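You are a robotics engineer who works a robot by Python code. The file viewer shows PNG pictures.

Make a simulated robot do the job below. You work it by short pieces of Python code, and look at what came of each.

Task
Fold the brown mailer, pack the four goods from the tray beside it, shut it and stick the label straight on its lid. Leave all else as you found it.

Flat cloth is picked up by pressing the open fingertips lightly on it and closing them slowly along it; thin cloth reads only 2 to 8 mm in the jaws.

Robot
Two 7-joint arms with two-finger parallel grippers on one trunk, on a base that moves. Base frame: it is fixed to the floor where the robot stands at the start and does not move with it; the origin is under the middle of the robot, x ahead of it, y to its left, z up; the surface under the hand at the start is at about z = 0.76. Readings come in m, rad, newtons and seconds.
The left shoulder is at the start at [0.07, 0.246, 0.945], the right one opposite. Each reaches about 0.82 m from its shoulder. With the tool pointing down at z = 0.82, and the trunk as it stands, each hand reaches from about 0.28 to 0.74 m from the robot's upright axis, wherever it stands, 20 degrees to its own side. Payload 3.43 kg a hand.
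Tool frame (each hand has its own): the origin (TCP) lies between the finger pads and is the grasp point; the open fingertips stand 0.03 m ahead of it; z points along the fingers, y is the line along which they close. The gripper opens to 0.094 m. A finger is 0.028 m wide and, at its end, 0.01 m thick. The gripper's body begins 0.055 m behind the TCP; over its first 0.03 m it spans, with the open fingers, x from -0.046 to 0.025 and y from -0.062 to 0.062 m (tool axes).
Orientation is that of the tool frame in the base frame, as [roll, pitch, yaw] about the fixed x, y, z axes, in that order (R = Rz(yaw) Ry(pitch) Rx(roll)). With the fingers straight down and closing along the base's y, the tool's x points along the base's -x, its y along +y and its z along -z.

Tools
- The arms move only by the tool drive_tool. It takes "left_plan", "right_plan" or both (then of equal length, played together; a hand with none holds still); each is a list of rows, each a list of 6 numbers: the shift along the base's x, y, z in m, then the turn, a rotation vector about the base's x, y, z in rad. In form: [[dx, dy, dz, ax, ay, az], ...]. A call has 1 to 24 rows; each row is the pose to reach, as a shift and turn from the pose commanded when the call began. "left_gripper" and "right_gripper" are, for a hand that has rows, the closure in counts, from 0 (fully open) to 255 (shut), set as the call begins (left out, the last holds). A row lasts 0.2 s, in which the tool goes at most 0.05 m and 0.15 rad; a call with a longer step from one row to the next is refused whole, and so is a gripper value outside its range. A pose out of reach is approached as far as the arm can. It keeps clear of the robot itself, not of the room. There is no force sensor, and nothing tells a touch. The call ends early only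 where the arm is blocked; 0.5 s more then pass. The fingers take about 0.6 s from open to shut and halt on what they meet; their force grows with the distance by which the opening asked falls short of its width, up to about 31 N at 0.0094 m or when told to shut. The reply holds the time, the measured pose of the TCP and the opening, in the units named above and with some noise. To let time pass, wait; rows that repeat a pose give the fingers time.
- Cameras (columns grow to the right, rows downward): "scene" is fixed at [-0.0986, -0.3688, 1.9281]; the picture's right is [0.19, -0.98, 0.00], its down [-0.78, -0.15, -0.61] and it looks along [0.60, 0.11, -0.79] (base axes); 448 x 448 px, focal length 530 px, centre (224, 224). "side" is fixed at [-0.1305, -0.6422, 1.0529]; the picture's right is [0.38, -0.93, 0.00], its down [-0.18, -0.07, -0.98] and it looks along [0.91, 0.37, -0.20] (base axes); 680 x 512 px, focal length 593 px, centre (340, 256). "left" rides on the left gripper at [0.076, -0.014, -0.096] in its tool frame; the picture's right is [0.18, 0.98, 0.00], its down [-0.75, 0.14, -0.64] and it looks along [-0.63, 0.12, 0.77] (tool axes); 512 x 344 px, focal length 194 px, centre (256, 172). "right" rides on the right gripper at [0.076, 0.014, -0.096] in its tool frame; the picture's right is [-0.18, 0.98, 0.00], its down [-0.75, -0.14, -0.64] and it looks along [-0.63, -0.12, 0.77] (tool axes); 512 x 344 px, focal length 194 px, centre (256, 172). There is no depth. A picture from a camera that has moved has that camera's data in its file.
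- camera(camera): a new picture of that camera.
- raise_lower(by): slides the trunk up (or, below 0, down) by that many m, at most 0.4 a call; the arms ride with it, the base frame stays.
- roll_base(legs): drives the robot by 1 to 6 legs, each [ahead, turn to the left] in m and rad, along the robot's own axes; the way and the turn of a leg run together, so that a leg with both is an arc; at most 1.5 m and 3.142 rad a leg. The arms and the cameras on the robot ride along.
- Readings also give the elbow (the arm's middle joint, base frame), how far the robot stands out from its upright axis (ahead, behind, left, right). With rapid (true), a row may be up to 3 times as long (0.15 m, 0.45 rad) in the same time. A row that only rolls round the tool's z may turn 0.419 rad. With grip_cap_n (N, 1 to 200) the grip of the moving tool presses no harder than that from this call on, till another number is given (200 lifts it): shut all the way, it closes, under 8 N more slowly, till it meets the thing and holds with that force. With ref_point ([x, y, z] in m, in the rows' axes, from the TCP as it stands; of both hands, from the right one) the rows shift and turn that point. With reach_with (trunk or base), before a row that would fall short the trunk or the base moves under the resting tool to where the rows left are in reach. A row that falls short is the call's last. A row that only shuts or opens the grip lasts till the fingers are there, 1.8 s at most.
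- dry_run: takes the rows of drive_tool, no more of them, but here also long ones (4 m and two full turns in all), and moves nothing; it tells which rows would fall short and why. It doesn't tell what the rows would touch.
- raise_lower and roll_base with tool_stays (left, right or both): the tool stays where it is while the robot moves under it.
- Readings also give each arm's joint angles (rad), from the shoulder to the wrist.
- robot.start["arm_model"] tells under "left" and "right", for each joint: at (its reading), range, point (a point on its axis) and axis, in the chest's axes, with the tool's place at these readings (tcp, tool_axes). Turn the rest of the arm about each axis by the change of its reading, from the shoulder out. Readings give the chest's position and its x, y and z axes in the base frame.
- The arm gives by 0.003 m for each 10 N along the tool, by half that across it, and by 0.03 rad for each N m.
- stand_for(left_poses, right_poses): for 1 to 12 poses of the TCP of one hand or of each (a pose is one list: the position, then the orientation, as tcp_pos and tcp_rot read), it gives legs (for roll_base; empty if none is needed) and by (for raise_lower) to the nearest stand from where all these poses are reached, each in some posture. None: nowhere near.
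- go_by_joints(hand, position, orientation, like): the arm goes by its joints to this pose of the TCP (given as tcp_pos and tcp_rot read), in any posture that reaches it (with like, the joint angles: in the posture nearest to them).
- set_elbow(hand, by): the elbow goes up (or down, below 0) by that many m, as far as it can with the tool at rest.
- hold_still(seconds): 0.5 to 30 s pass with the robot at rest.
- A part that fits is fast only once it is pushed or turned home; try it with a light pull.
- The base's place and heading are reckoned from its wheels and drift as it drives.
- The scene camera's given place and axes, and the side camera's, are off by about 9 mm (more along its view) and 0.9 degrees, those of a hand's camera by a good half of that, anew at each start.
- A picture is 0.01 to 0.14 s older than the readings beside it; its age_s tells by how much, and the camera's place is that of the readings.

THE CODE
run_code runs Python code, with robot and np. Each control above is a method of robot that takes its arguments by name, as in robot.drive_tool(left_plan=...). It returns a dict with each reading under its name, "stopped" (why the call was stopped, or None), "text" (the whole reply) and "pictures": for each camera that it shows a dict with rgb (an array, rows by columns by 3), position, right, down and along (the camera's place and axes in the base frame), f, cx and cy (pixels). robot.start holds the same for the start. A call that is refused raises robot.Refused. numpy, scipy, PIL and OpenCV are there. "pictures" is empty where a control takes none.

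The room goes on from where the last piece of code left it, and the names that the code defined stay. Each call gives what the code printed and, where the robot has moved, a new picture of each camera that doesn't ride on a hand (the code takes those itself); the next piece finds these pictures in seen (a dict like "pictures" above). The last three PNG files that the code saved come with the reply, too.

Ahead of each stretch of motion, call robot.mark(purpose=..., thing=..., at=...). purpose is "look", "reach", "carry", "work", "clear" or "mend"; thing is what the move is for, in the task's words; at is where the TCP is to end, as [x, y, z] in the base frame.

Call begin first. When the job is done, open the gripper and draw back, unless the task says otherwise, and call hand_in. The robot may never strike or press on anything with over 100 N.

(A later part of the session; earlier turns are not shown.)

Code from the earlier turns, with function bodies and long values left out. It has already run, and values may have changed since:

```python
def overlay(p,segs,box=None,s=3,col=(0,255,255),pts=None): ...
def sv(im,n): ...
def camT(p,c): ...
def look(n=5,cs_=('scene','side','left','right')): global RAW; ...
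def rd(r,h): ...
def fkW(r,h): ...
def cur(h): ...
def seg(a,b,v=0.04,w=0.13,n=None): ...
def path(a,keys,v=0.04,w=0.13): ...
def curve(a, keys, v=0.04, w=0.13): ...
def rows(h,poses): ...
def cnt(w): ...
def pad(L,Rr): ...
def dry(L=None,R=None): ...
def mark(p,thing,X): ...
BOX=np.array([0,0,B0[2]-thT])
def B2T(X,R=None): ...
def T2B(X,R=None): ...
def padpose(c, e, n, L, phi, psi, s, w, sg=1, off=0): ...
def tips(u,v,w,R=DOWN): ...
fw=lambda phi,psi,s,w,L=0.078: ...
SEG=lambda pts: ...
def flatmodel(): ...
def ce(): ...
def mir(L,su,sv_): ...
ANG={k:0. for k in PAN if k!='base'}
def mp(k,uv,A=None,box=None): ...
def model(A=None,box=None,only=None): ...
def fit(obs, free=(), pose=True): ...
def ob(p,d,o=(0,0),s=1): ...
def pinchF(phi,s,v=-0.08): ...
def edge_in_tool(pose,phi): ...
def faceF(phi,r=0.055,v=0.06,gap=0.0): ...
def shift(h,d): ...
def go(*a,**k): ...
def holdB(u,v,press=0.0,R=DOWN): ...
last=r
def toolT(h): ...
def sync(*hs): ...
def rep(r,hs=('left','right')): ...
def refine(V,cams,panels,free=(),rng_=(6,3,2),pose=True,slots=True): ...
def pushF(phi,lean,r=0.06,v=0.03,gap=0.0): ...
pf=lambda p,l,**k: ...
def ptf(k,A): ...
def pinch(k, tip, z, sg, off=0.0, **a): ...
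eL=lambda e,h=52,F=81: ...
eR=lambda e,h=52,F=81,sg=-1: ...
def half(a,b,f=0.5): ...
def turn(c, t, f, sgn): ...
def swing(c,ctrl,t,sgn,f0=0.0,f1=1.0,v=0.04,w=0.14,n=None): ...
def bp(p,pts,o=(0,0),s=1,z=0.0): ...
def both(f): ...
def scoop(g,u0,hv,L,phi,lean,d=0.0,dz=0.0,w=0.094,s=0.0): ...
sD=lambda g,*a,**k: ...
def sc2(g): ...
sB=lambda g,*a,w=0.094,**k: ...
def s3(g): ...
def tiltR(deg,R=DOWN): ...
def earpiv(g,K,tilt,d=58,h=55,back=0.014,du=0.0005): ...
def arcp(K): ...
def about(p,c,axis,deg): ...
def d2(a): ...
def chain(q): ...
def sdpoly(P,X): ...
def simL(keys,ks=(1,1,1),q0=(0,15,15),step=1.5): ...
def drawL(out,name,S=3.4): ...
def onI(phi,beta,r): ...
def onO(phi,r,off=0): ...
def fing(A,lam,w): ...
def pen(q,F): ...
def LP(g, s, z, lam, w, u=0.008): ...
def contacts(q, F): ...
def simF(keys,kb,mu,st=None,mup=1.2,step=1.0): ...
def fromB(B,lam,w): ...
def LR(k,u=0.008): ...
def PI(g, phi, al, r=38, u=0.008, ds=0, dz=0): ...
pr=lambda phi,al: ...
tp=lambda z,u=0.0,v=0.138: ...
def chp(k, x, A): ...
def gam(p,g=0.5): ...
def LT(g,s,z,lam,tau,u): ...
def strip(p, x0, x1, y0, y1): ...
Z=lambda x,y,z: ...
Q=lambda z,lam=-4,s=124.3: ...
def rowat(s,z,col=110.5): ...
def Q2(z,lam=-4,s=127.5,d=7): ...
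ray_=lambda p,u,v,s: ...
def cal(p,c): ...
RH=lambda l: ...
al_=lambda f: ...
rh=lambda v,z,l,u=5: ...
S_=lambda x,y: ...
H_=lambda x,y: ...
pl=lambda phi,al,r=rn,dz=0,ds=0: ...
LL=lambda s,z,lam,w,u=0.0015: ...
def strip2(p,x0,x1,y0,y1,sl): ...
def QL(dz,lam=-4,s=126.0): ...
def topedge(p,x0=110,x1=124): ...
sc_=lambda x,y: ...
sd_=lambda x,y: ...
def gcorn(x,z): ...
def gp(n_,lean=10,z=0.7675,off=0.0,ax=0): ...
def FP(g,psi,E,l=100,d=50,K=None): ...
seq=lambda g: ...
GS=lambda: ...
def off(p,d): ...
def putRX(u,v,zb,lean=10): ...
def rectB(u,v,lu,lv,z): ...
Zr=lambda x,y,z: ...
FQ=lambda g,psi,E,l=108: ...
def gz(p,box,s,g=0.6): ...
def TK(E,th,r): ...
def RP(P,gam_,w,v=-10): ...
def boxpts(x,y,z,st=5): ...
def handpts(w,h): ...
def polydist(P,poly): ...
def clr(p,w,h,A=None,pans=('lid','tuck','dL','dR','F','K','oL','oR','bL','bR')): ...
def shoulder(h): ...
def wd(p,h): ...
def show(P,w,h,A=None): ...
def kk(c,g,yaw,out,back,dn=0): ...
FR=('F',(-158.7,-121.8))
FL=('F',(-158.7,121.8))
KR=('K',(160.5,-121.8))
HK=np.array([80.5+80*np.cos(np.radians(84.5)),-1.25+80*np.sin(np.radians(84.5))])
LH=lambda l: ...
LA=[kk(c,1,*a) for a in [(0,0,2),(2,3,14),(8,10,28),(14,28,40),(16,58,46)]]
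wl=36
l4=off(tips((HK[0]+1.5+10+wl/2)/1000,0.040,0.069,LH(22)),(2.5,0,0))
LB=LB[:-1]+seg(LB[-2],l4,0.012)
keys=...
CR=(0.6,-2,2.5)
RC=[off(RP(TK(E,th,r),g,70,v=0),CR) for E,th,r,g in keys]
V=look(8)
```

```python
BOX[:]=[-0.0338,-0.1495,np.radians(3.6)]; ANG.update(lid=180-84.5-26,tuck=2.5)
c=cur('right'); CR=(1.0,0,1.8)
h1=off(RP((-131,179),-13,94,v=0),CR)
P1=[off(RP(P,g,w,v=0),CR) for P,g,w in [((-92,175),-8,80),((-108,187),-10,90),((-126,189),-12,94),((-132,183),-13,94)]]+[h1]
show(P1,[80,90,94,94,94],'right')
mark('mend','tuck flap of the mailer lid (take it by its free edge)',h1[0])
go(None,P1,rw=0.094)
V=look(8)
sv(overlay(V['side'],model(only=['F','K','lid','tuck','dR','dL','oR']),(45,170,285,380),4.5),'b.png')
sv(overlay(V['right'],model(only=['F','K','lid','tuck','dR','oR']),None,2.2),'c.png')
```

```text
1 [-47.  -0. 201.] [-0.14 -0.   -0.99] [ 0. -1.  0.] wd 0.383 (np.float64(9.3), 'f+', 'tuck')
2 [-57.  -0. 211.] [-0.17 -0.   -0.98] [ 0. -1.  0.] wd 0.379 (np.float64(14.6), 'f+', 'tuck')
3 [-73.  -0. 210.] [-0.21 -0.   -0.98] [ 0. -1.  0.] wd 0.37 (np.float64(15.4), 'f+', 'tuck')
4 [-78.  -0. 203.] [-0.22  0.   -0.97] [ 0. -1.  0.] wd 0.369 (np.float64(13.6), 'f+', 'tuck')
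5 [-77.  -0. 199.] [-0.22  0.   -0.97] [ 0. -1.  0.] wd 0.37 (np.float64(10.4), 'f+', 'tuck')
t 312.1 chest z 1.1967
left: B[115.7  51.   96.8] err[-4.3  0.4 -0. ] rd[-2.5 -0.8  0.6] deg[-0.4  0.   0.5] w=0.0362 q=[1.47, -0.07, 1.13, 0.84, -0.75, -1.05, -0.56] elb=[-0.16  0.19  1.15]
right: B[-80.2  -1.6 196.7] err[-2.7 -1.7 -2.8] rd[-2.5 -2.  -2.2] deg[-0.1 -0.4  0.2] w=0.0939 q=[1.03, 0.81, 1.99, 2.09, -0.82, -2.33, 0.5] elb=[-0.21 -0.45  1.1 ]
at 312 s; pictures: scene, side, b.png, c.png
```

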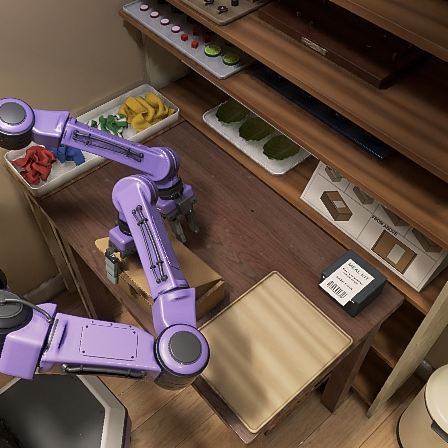

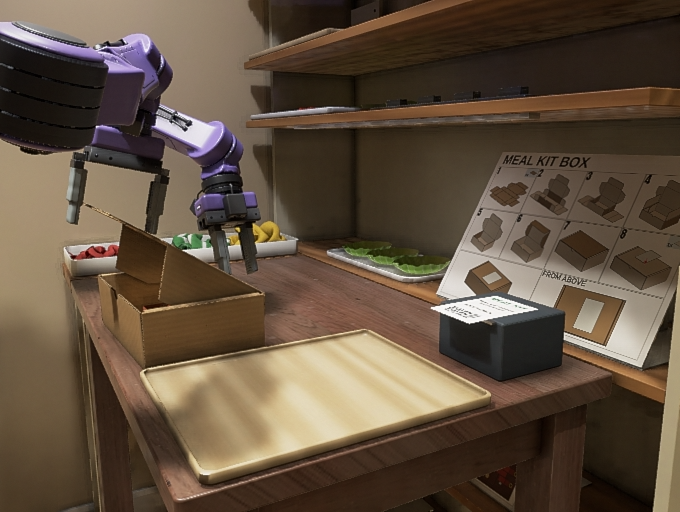

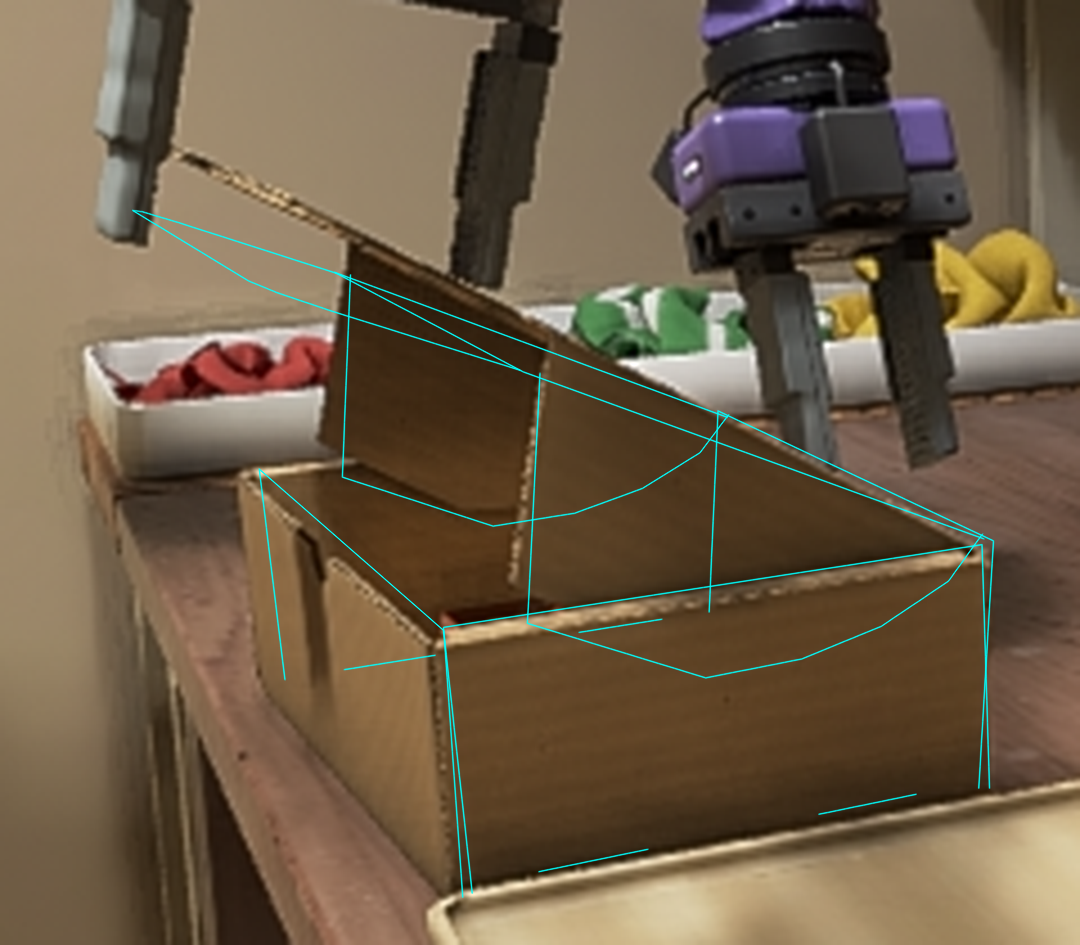

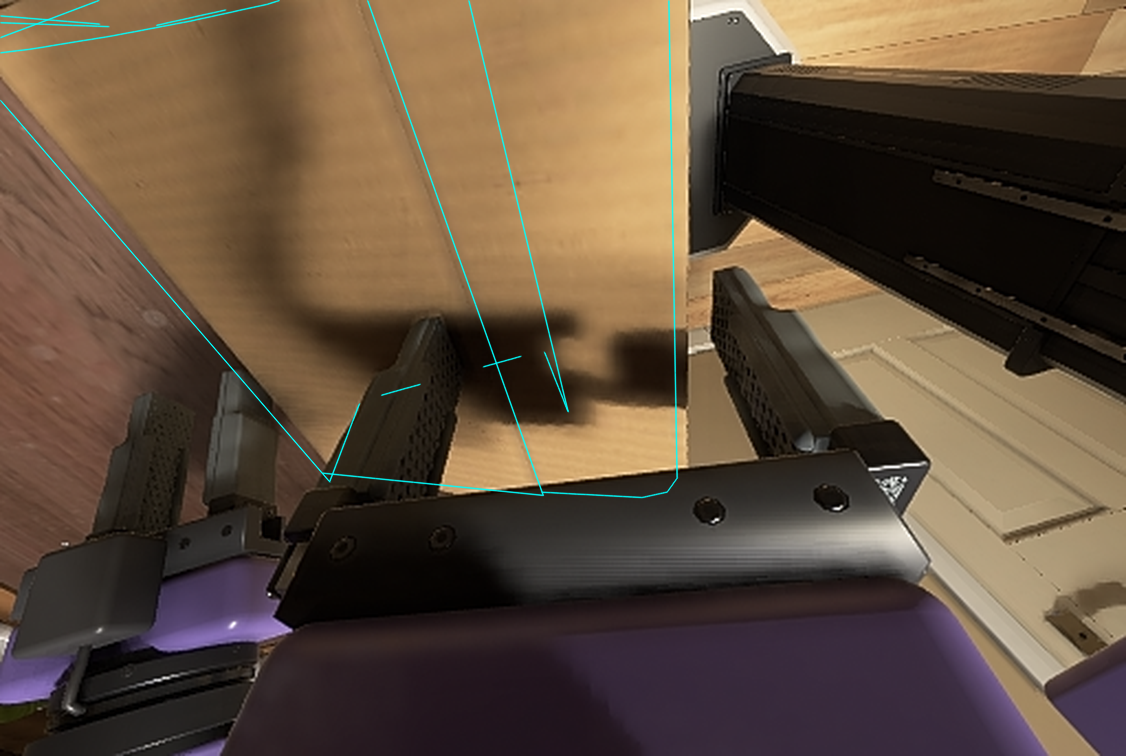

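```python
def EP(E,th,gam_,t,gap=0.0,w=94,du=0.0):
    Q=TK(E,th,73)+[du,0]; g=np.radians(gam_)
    return Q+t*np.array([np.sin(g),-np.cos(g)])-gap*np.array([np.cos(g),np.sin(g)])
def alpha(th): return np.degrees(np.arctan2(73*np.sin(np.radians(th)),156.5+73*np.cos(np.radians(th))))
def rear(P,gam_,w,E):
    g=np.radians(gam_); T_=P+w*np.array([np.cos(g),np.sin(g)]); e=np.radians(E); n=np.array([np.sin(e),np.cos(e)])
    return min((T_-HK)@n,(T_+10*np.array([np.cos(g),np.sin(g)])-HK)@n)
CR=(2.2,1.0,2.4)
ks=[(32.2,1,-18,22.5,8,-4),(32,1,-19,21,1,-4),(31.7,2,-19,21,0,-1),(32.3,7,-16,20,0,0.5)]
for th,be,de in [(16,29.5,22),(28,27.5,27.5),(42,24,33),(56,20,37.5),(70,17,40),(85,13.5,40),(100,11,37),(114,10,31)]:
    ks.append((be+alpha(th),th,de-be,20,0,0.5))
RD=[]
for E,th,g,t,gap,du in ks:
    P=EP(E,th,g,t,gap,du=du); RD.append(off(RP(P,g,94,v=0),CR)); print(round(E,1),th,g,P.round(1),'rear',round(rear(P-[du,0],g,94,E),1),wd(RD[-1],'right'))
RD1=path(cur('right'),RD[:7],0.03,0.13); print(len(RD1))
dry(None,path(cur('right'),RD,0.03,0.13))
mark('work','tuck flap of the mailer lid (fold it in)',RD[-1][0])
go(None,RD1)
ANG.update(lid=180-84.5-ks[6][0],tuck=42)
V=look(8)
sv(overlay(V['side'],model(only=['F','K','lid','tuck','dR','dL','oR']),(45,170,285,380),4.5),'b.png')
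sv(overlay(V['right'],model(only=['F','K','lid','tuck','dR','oR']),None,2.2),'c.png')
```

```text
32.2 1 -18 [-125.3  180.7] rear -2.0 0.395
32 1 -19 [-118.9  179.4] rear -0.8 0.405
31.7 2 -19 [-116.2  176.9] rear -2.4 0.408
32.3 7 -16 [-115.1  174. ] rear -1.7 0.399
34.6 16 -7.5 [-112.   170.6] rear 4.9 0.371
36.3 28 0.0 [-109.7  161.6] rear 5.3 0.347
37.0 42 9 [-105.8  146.6] rear 4.9 0.319
37.1 56 17.5 [-99.3 129.9] rear 4.5 0.299
37.7 70 23 [-89.  116.7] rear 3.6 0.293
37.6 85 26.5 [-75.8 102.1] rear 3.1 0.299
37.6 100 26 [-60.4  91.1] rear 3.4 0.318
37.7 114 21 [-45.3  84.6] rear 3.3 0.35
10
16 rows: every row is in reach
t 314.5 chest z 1.1945
left: B[119.3  52.9  97.8] err[-0.9  2.5  1. ] rd[0.8 0.5 0.8] deg[ 0.1 -0.7  1. ] w=0.0345 q=[1.48, -0.07, 1.12, 0.83, -0.75, -1.05, -0.56] elb=[-0.16  0.19  1.16]
right: B[-68.9   1.8 184.8] err[-7.1  0.5 -1.2] rd[-7.1 -0.1  0.8] deg[-0.1  1.   0.6] w=0.0939 q=[0.83, 0.84, 2.11, 2.28, -1.31, -2.23, 0.44] elb=[-0.23 -0.46  1.06]
at 315 s; pictures: scene, side, b.png, c.png
```

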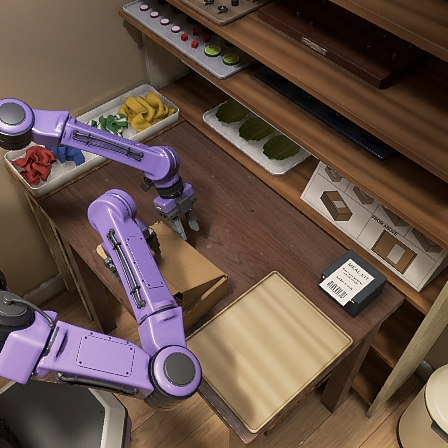

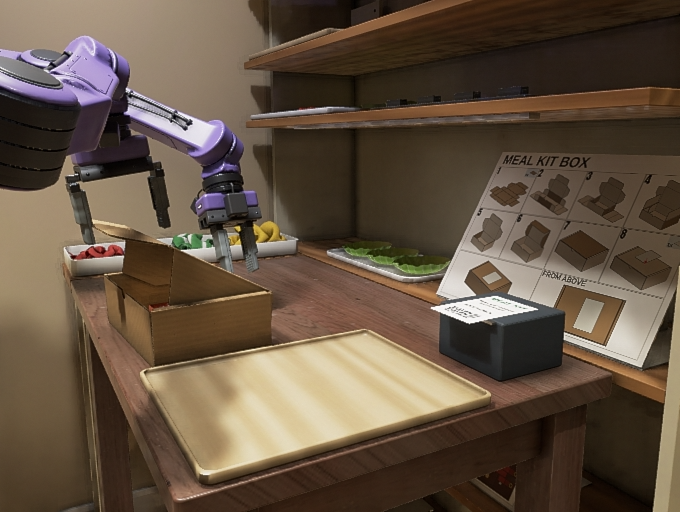

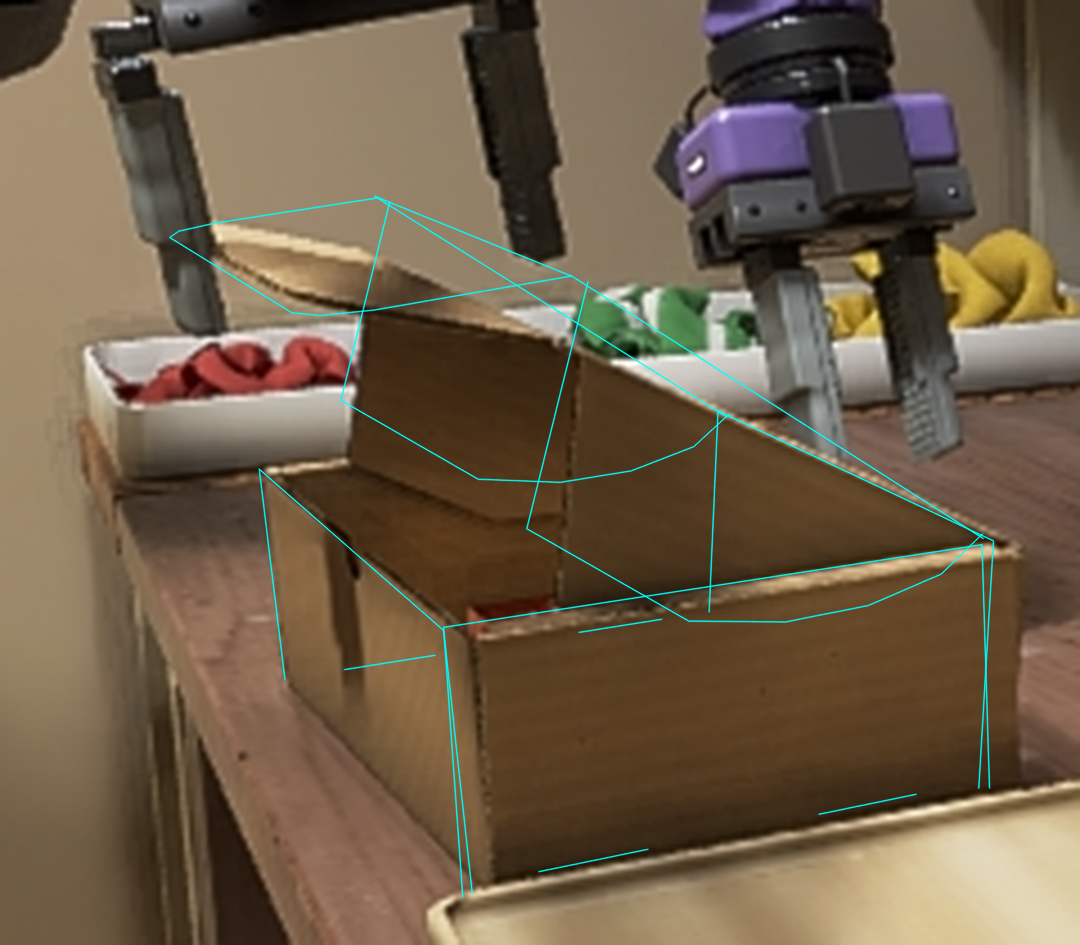

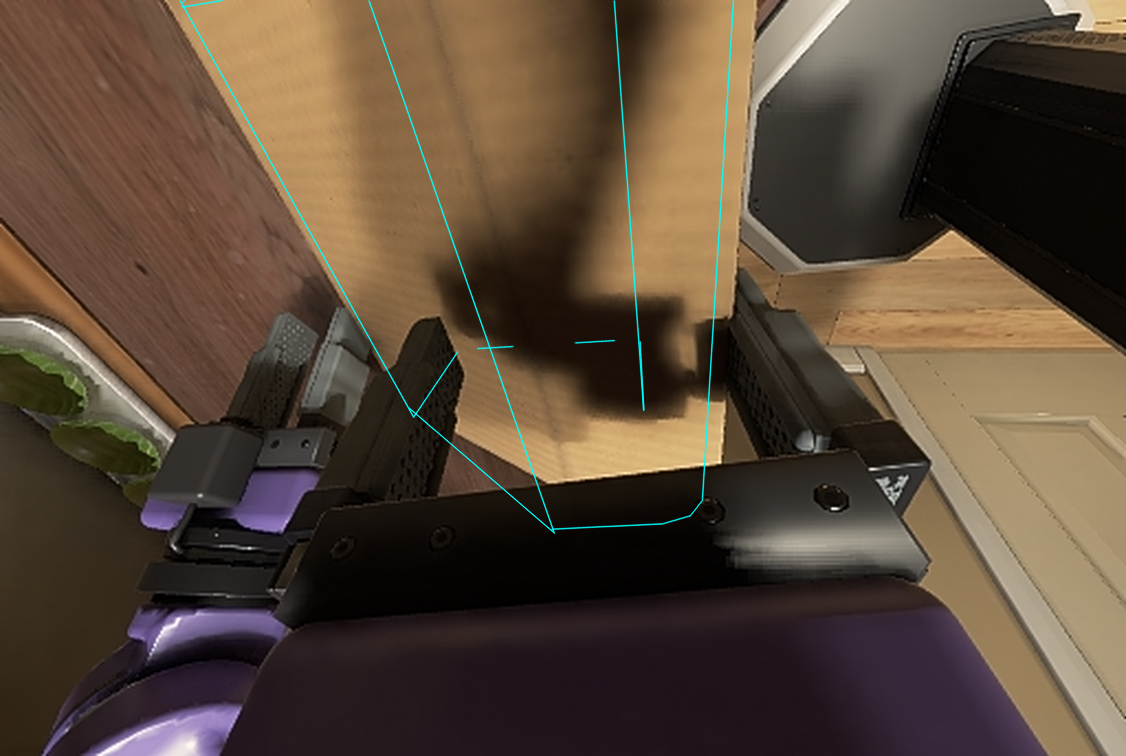

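```python
V=look(8)
sv(gz(V['side'],(65,190,285,380),5,0.8),'a.png')
sv(gz(V['left'],(0,0,512,344),2.2,0.7),'b.png')
sv(gz(V['scene'],(80,200,240,350),6,0.8),'c.png')
rep(last)
```

```text
left: B[119.3  52.9  97.8] err[-0.9  2.5  1. ] rd[0.8 0.5 0.8] deg[ 0.1 -0.7  1. ] w=0.0345 q=[1.48, -0.07, 1.12, 0.83, -0.75, -1.05, -0.56] elb=[-0.16  0.19  1.16]
right: B[-68.9   1.8 184.8] err[-7.1  0.5 -1.2] rd[-7.1 -0.1  0.8] deg[-0.1  1.   0.6] w=0.0939 q=[0.83, 0.84, 2.11, 2.28, -1.31, -2.23, 0.44] elb=[-0.23 -0.46  1.06]
at 315 s; pictures: a.png, b.png, c.png
```

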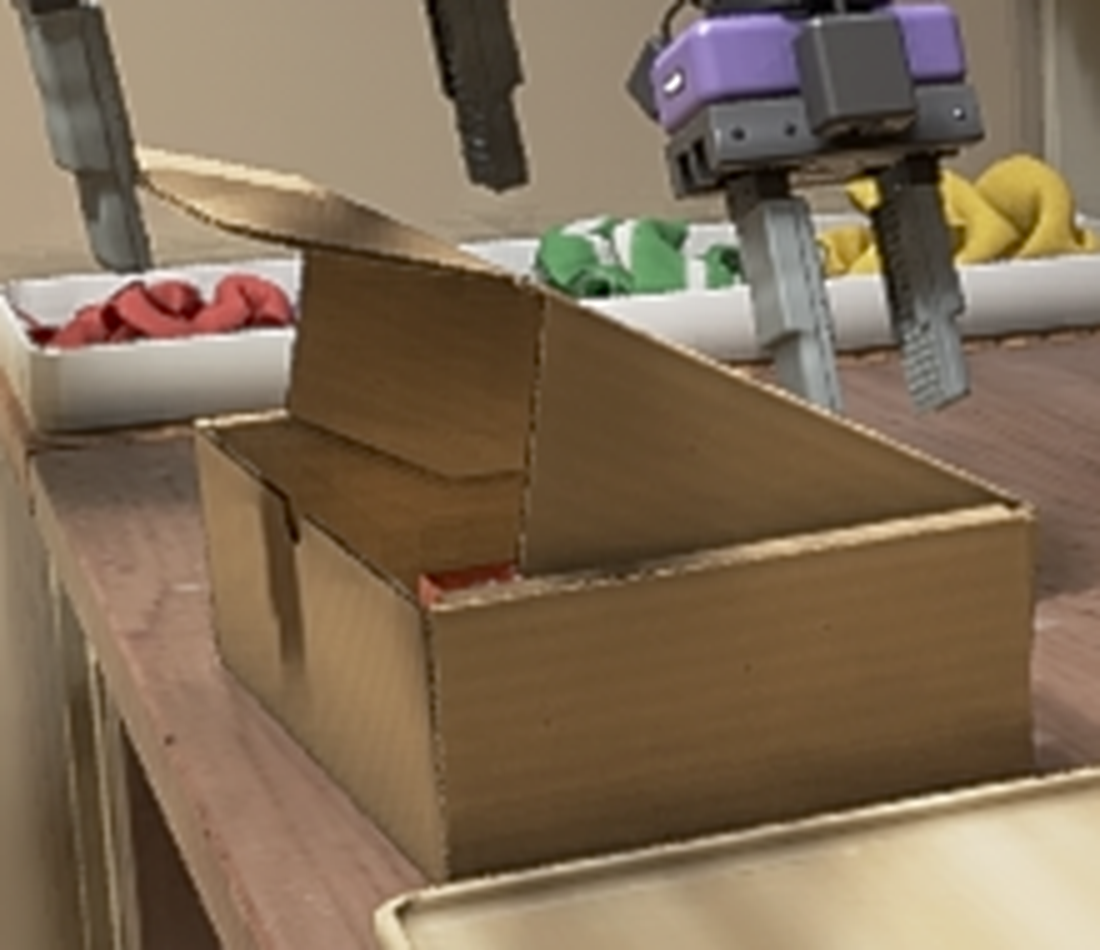

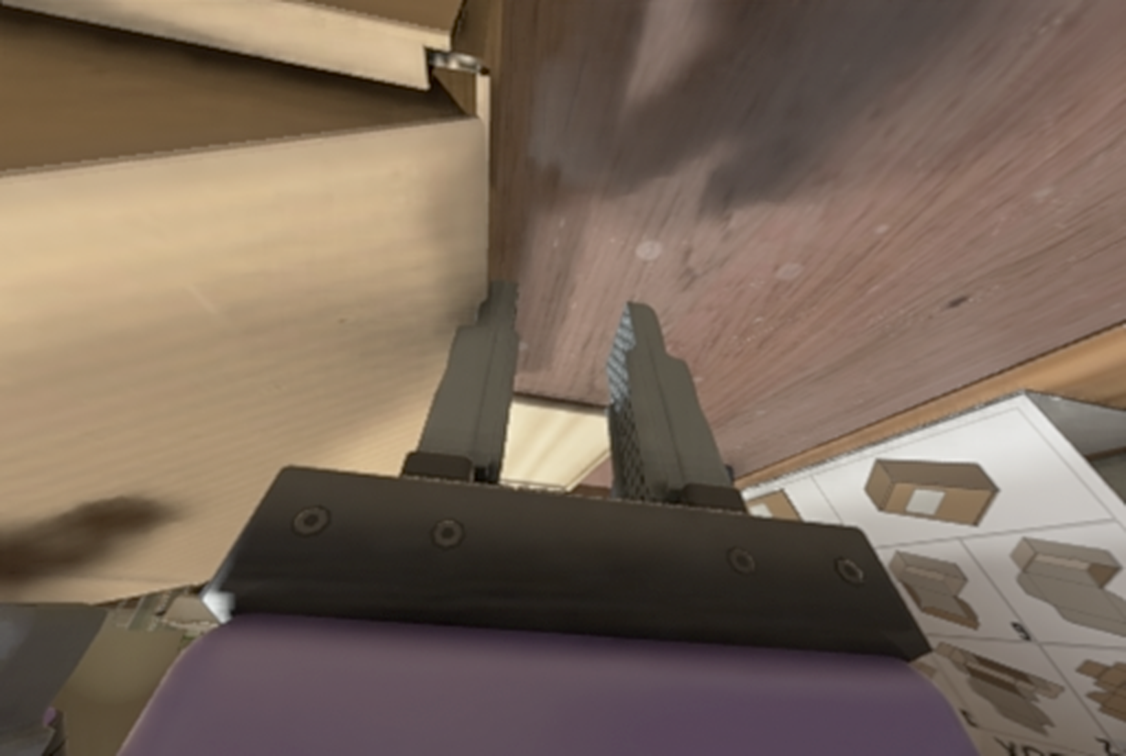

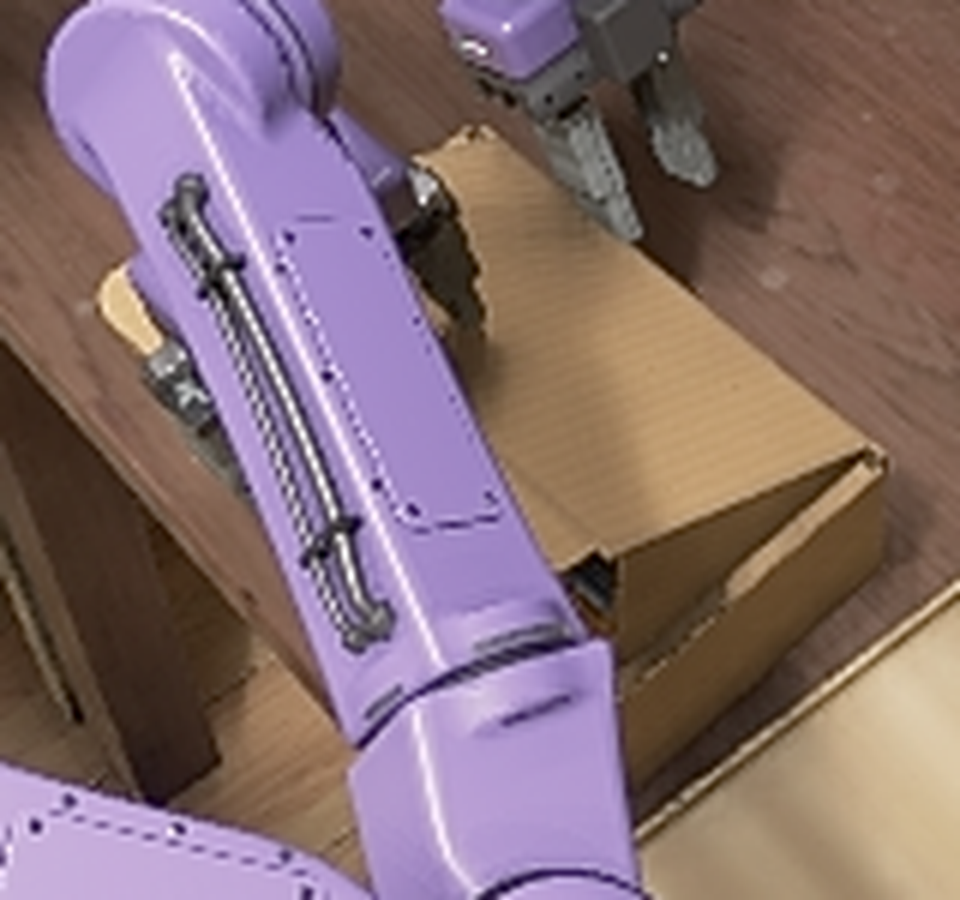

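```python
obs=ob(V['side'],{FR:(431,606),FL:(196,421),KR:(1031,510),('F',(-80.5,121.8)):(221,661),('dR',(312,-113.5)):(546,290)},(65,190),5)
obs+=ob(V['scene'],{KR:(882,455),('K',(160.5,121.8)):(480,128)},(80,200),6)
Bk=BOX.copy(); Ak=dict(ANG); ANG.update(lid=180-84.5-30,tuck=14)
fit(obs,('lid',)); Bfit=BOX.copy(); BOX[:]=Bk
ks2=[]
for th,be,de in [(52,21,37.5),(62,19,40.5),(73,16.5,42.5),(85,14,42.5),(100,12,39.5),(114,11,33.5)]:
    ks2.append((be+alpha(th),th,de-be,24,0,1.0))
RD=[]
for E,th,g,t,gap,du in ks2:
    P=EP(E,th,g,t,gap,du=du); RD.append(off(RP(P,g,94,v=4),CR)); print(round(E,1),th,g,P.round(1),'rear',round(rear(P-[du,0],g,94,E),1),wd(RD[-1],'right'))
RD2=path(cur('right'),RD[:3],0.012,0.13); print(len(RD2))
go(None,RD2)
ANG.update(lid=180-84.5-ks2[2][0],tuck=73)
V=look(8)
sv(overlay(V['side'],model(only=['F','K','lid','tuck','dR','dL','oR']),(45,170,285,380),4.5),'b.png')
sv(overlay(V['right'],model(only=['F','K','lid','tuck','dR','oR']),None,2.2),'c.png')
```

```text
BOX [-0.0296 -0.1553] 5.11 {'lid': np.float64(66.8)} res [-0.2, -0.6, -0.2, 0.9, 0.2, -2.1, 0.6, -0.0, -0.0, -0.0, 0.0, 0.3, -0.3, 0.5]
36.9 52 16.5 [-99.6 130.4] rear 3.7 0.302
37.7 62 21.5 [-92.4 121.6] rear 4.0 0.294
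37.9 73 26.0 [-83.5 111.1] rear 4.1 0.291
38.1 85 28.5 [-72.4 100.4] rear 4.0 0.297
38.6 100 27.5 [-57.   90.5] rear 4.3 0.317
38.7 114 22.5 [-42.3  83.5] rear 4.2 0.348
4
t 315.9 chest z 1.1941
left: B[120.5  50.9  96. ] err[ 0.4  0.6 -0.8] rd[-0.2 -0.4  0.8] deg[ 0.2 -0.4  0.4] w=0.0355 q=[1.48, -0.07, 1.12, 0.83, -0.75, -1.06, -0.56] elb=[-0.16  0.19  1.16]
right: B[-55.9   4.1 157.3] err[-3.7 -1.  -3.8] rd[-2.8 -2.  -2.3] deg[-0.4  0.2  0.2] w=0.0939 q=[0.65, 0.88, 2.07, 2.38, -1.91, -2.01, 0.33] elb=[-0.27 -0.47  1.04]
at 316 s; pictures: scene, side, b.png, c.png
```

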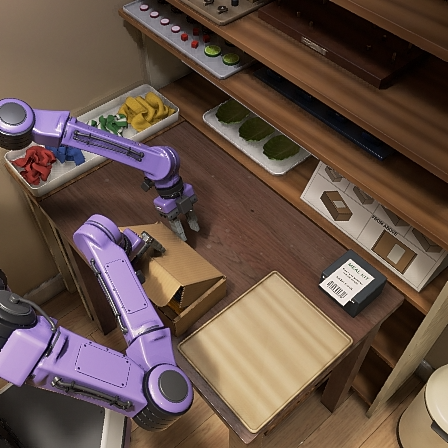

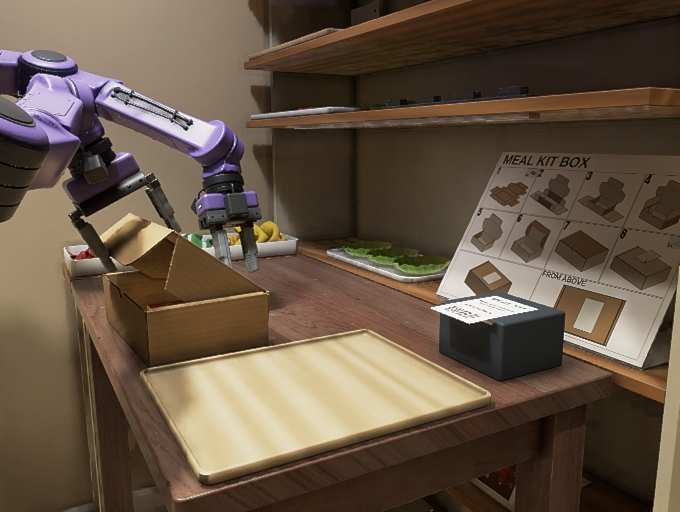

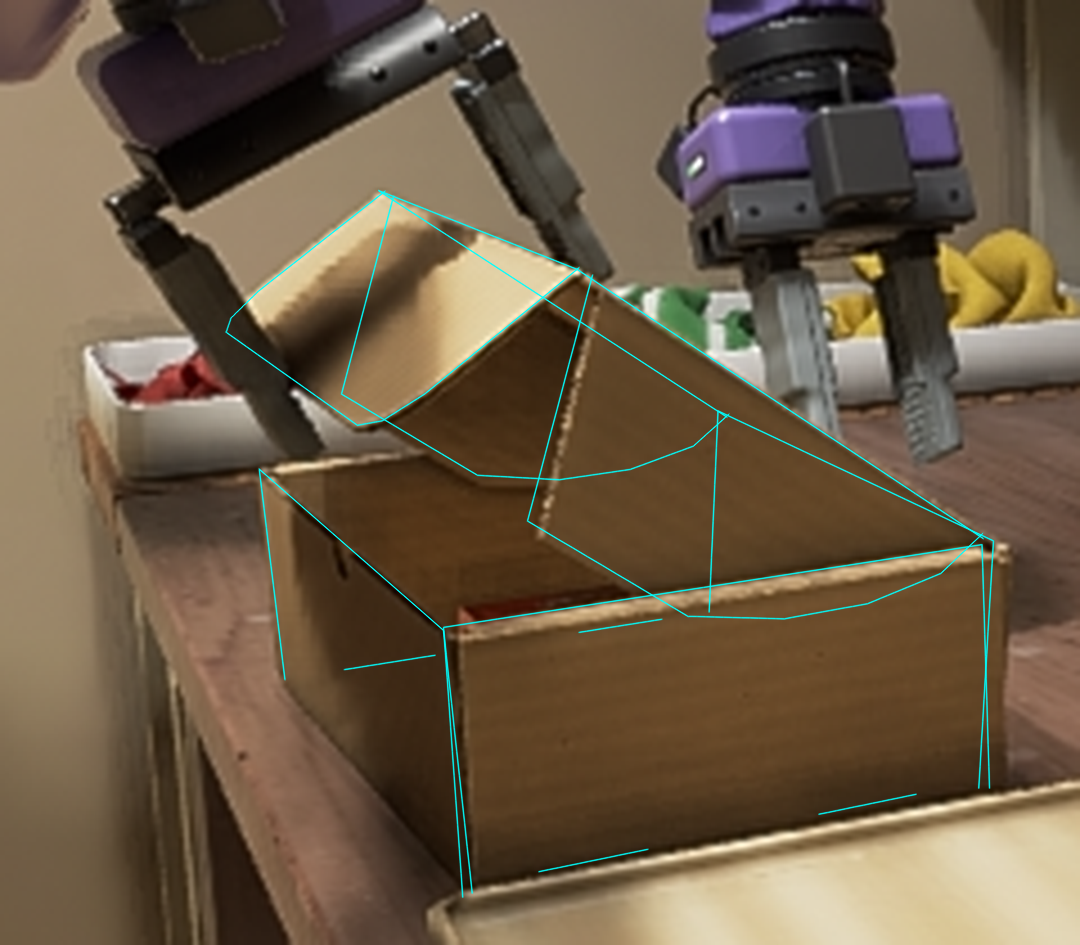

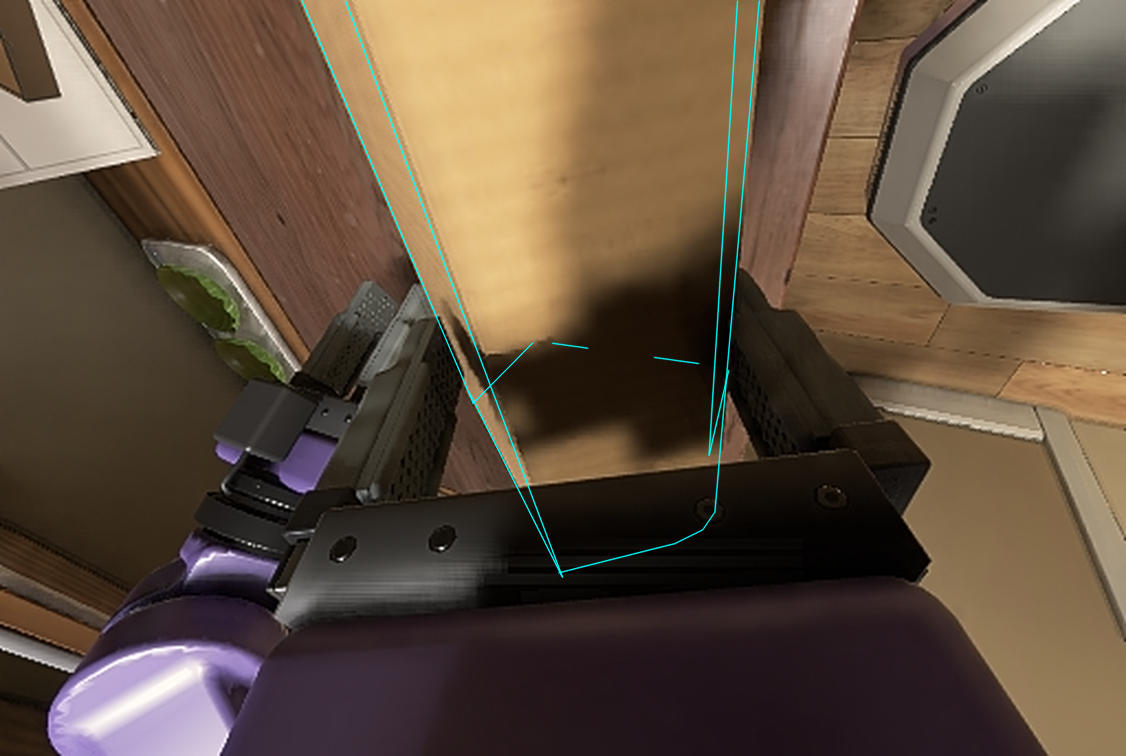

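```python
RD=[]
ks2=[(be+alpha(th),th,de-be,24,0,2.5) for th,be,de in [(85,14,42),(100,12,38.5),(114,10.5,32.5)]]
for E,th,g,t,gap,du in ks2:
    P=EP(E,th,g,t,gap,du=du); RD.append(off(RP(P,g,94,v=2),CR)); print(round(E,1),th,g,P.round(1),'rear',round(rear(P-[du,0],g,94,E),1),wd(RD[-1],'right'))
RD3=path(cur('right'),RD,0.016,0.13); print(len(RD3))
go(None,RD3)
ANG.update(lid=180-84.5-ks2[2][0],tuck=113)
V=look(8)
sv(gz(V['side'],(65,190,285,380),5,0.8),'a.png')
sv(overlay(V['side'],model(only=['F','K','lid','tuck','dR','dL','oR']),(65,190,285,380),5),'b.png')
sv(overlay(V['right'],model(only=['F','K','lid','tuck','dR','oR']),None,2.2),'c.png')
```

```text
38.1 85 28 [-71.1 100.3] rear 3.5 0.297
38.6 100 26.5 [-55.9  90.3] rear 3.2 0.319
38.2 114 22.0 [-41.2  82.2] rear 3.0 0.348
5
t 317.3 chest z 1.1938
left: B[120.   50.5  95.8] err[-0.1  0.1 -1. ] rd[-0.3 -0.7  0.8] deg[ 0.2 -0.3  0.4] w=0.0356 q=[1.48, -0.07, 1.13, 0.83, -0.75, -1.06, -0.56] elb=[-0.16  0.19  1.16]
right: B[ -9.5   3.3 128.6] err[-2.9  0.3 -1.5] rd[-3.7 -0.3 -1. ] deg[-0.3 -0.1  0. ] w=0.0939 q=[0.69, 0.8, 2.07, 2.16, -1.9, -1.9, 0.18] elb=[-0.25 -0.45  1.03]
at 317 s; pictures: scene, side, a.png, b.png, c.png
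```

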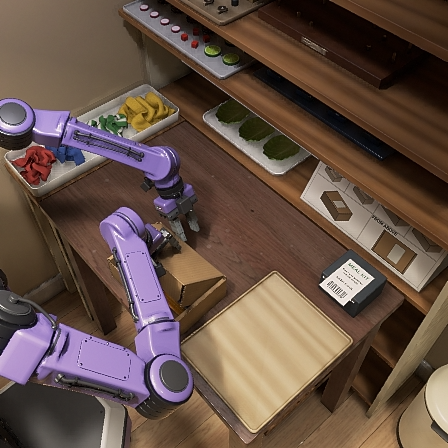

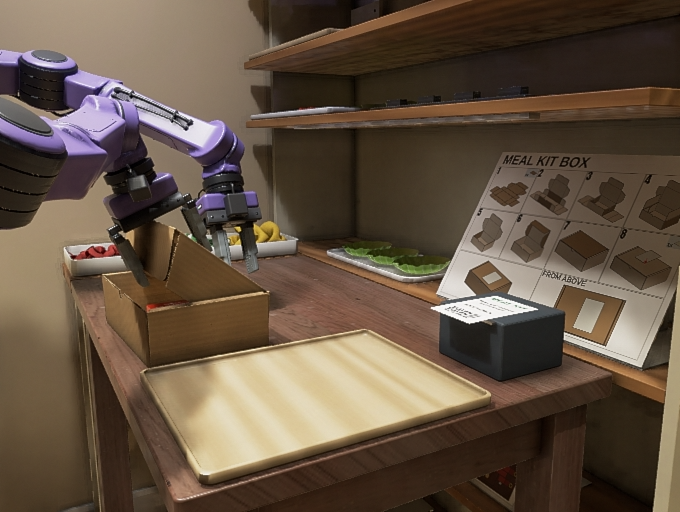

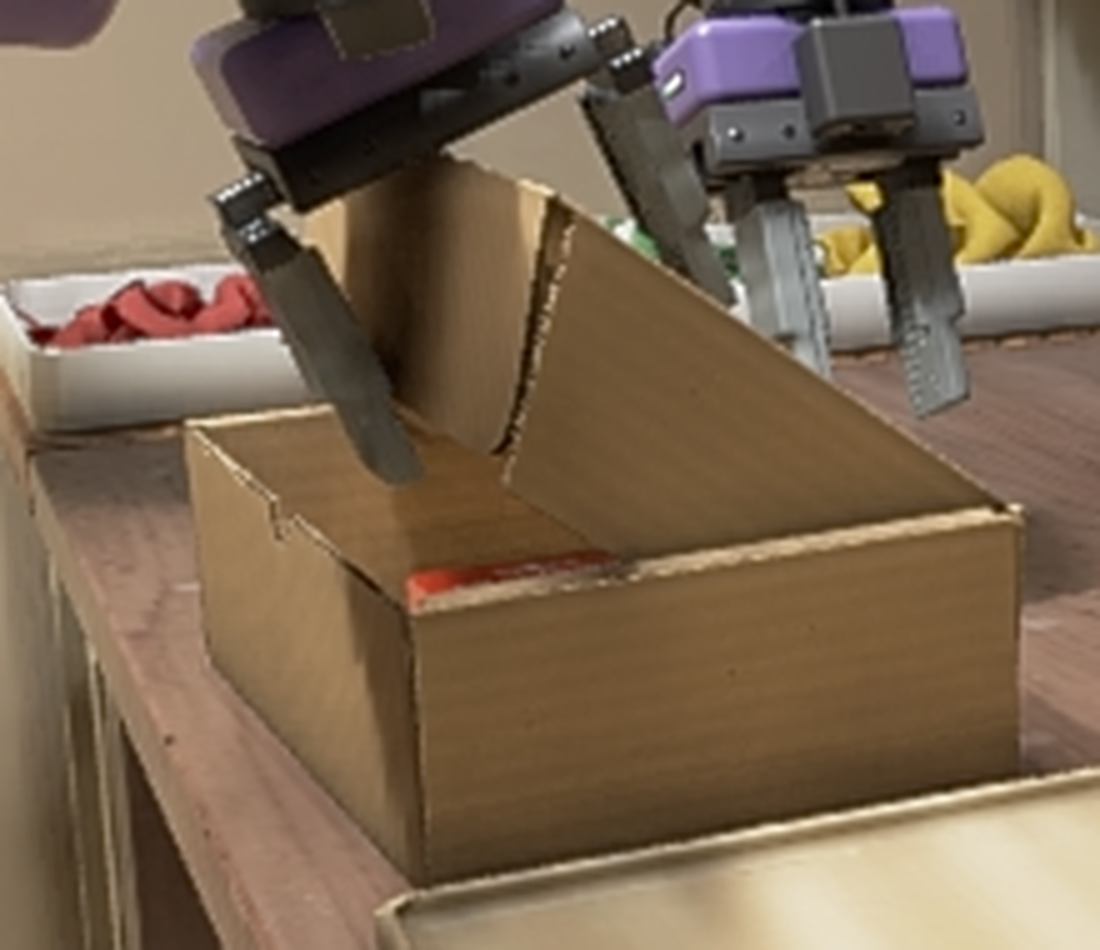

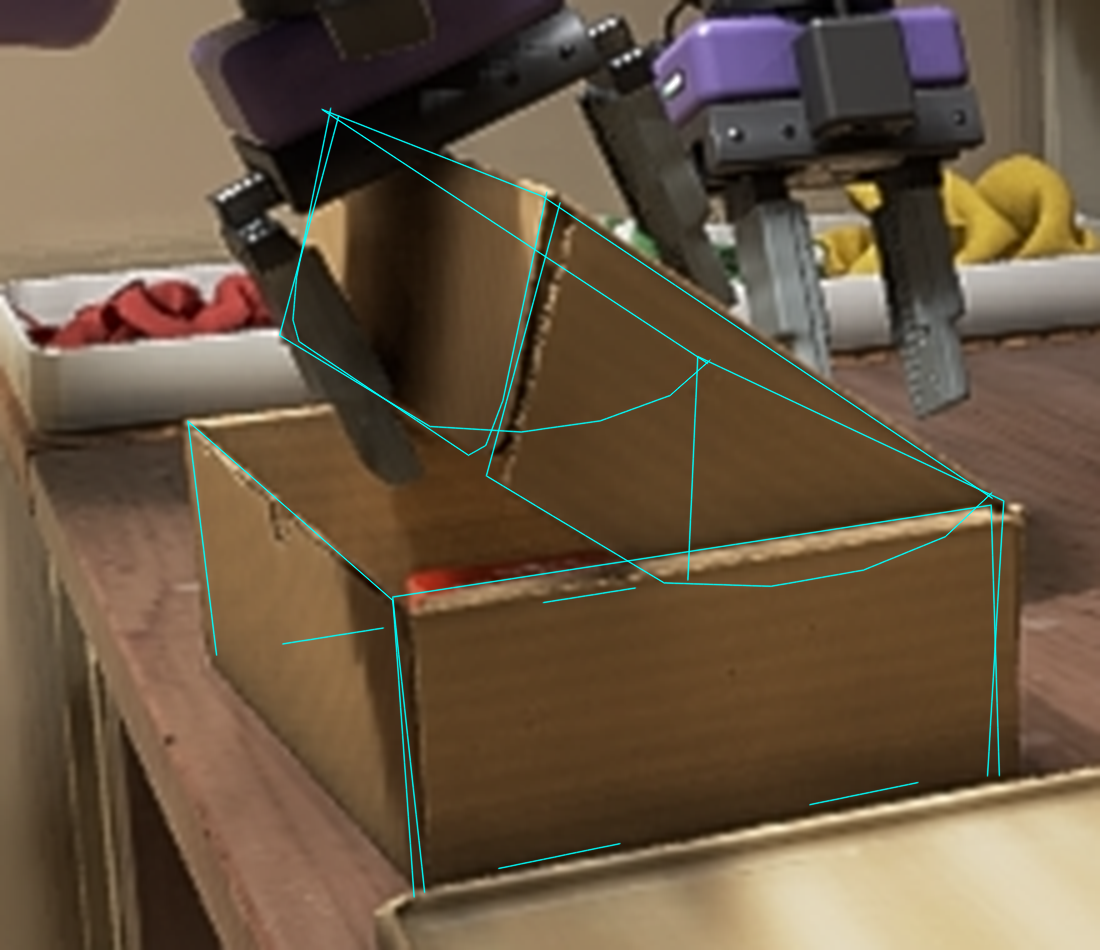

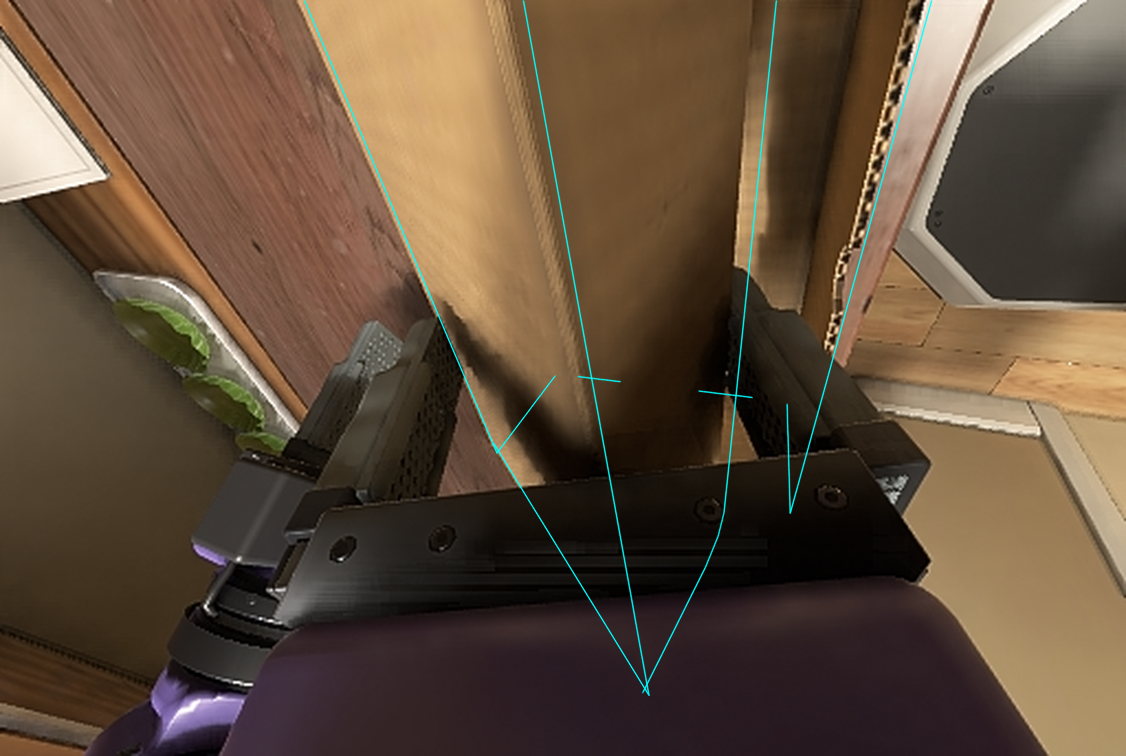

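```python
BOX[:]=[-0.0315,-0.1505,np.radians(4.6)]
def LPz(E,l,phi,c=0.0,v=2):
    e=np.radians(E); R_=HK+l*np.array([-np.cos(e),np.sin(e)])+c*np.array([np.sin(e),np.cos(e)]); g=phi-E
    P=R_-94*np.array([np.cos(np.radians(g)),np.sin(np.radians(g))]); return P,g
X,R=T2B(*toolT('right')); Rr=(X+0.03*R[:,2]-0.047*R[:,1])[[0,2]]*1000-HK; e=np.radians(39.3)
print('rear l,c',Rr@[-np.cos(e),np.sin(e)],Rr@[np.sin(e),np.cos(e)],'gam',np.degrees(np.arcsin(R[0,2])))
CR=(2.2,0,1.6); RE=[]
for E,l,phi in [(38.3,58.5,57.5),(36,58.5,51.5),(33,58.5,45),(29.5,59.5,39.5),(25,61,33.5),(20,63,27)]:
    P,g=LPz(E,l,phi); RE.append(off(RP(P,g,94,v=2),CR)); print(E,P.round(1),g)
RE1=path(cur('right'),RE,0.012,0.06); print(len(RE1))
mark('work','mailer lid (tuck it in and shut it)',RE[-1][0])
go(None,RE1)
ANG.update(lid=180-84.5-20.5,tuck=103)
V=look(8)
sv(gz(V['side'],(65,190,285,380),5,0.8),'a.png')
sv(overlay(V['side'],model(only=['F','K','lid','tuck','dR','dL','oR']),(65,190,285,380),5),'b.png')
sv(overlay(V['right'],model(only=['F','K','lid','tuck','dR','oR']),None,2.2),'c.png')
```

```text
rear l,c 60.17969258020973 2.5438773677183 gam 22.0688365909174
38.3 [-46.5  83.7] 19.200000000000003
36 [-49.7  87.6] 15.5
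33 [-52.8  90.7] 12
29.5 [-56.2  91.4] 10.0
25 [-60.1  90.3] 8.5
20 [-64.3  88.5] 7
8
t 319.3 chest z 1.1974
left: B[114.3  50.1  96.9] err[-4.4  0.2  0.1] rd[-2.  -0.9 -1.3] deg[-0.  -0.   0.3] w=0.0363 q=[1.47, -0.07, 1.13, 0.83, -0.74, -1.06, -0.57] elb=[-0.16  0.19  1.16]
right: B[-20.7   0.8 126.9] err[-1.4 -1.1  1.3] rd[-0.6  0.5  1.8] deg[-0.1 -1.8 -0. ] w=0.0939 q=[0.74, 0.76, 2.1, 2.05, -1.58, -2.05, 0.17] elb=[-0.24 -0.44  1.04]
at 319 s; pictures: scene, side, a.png, b.png, c.png
```

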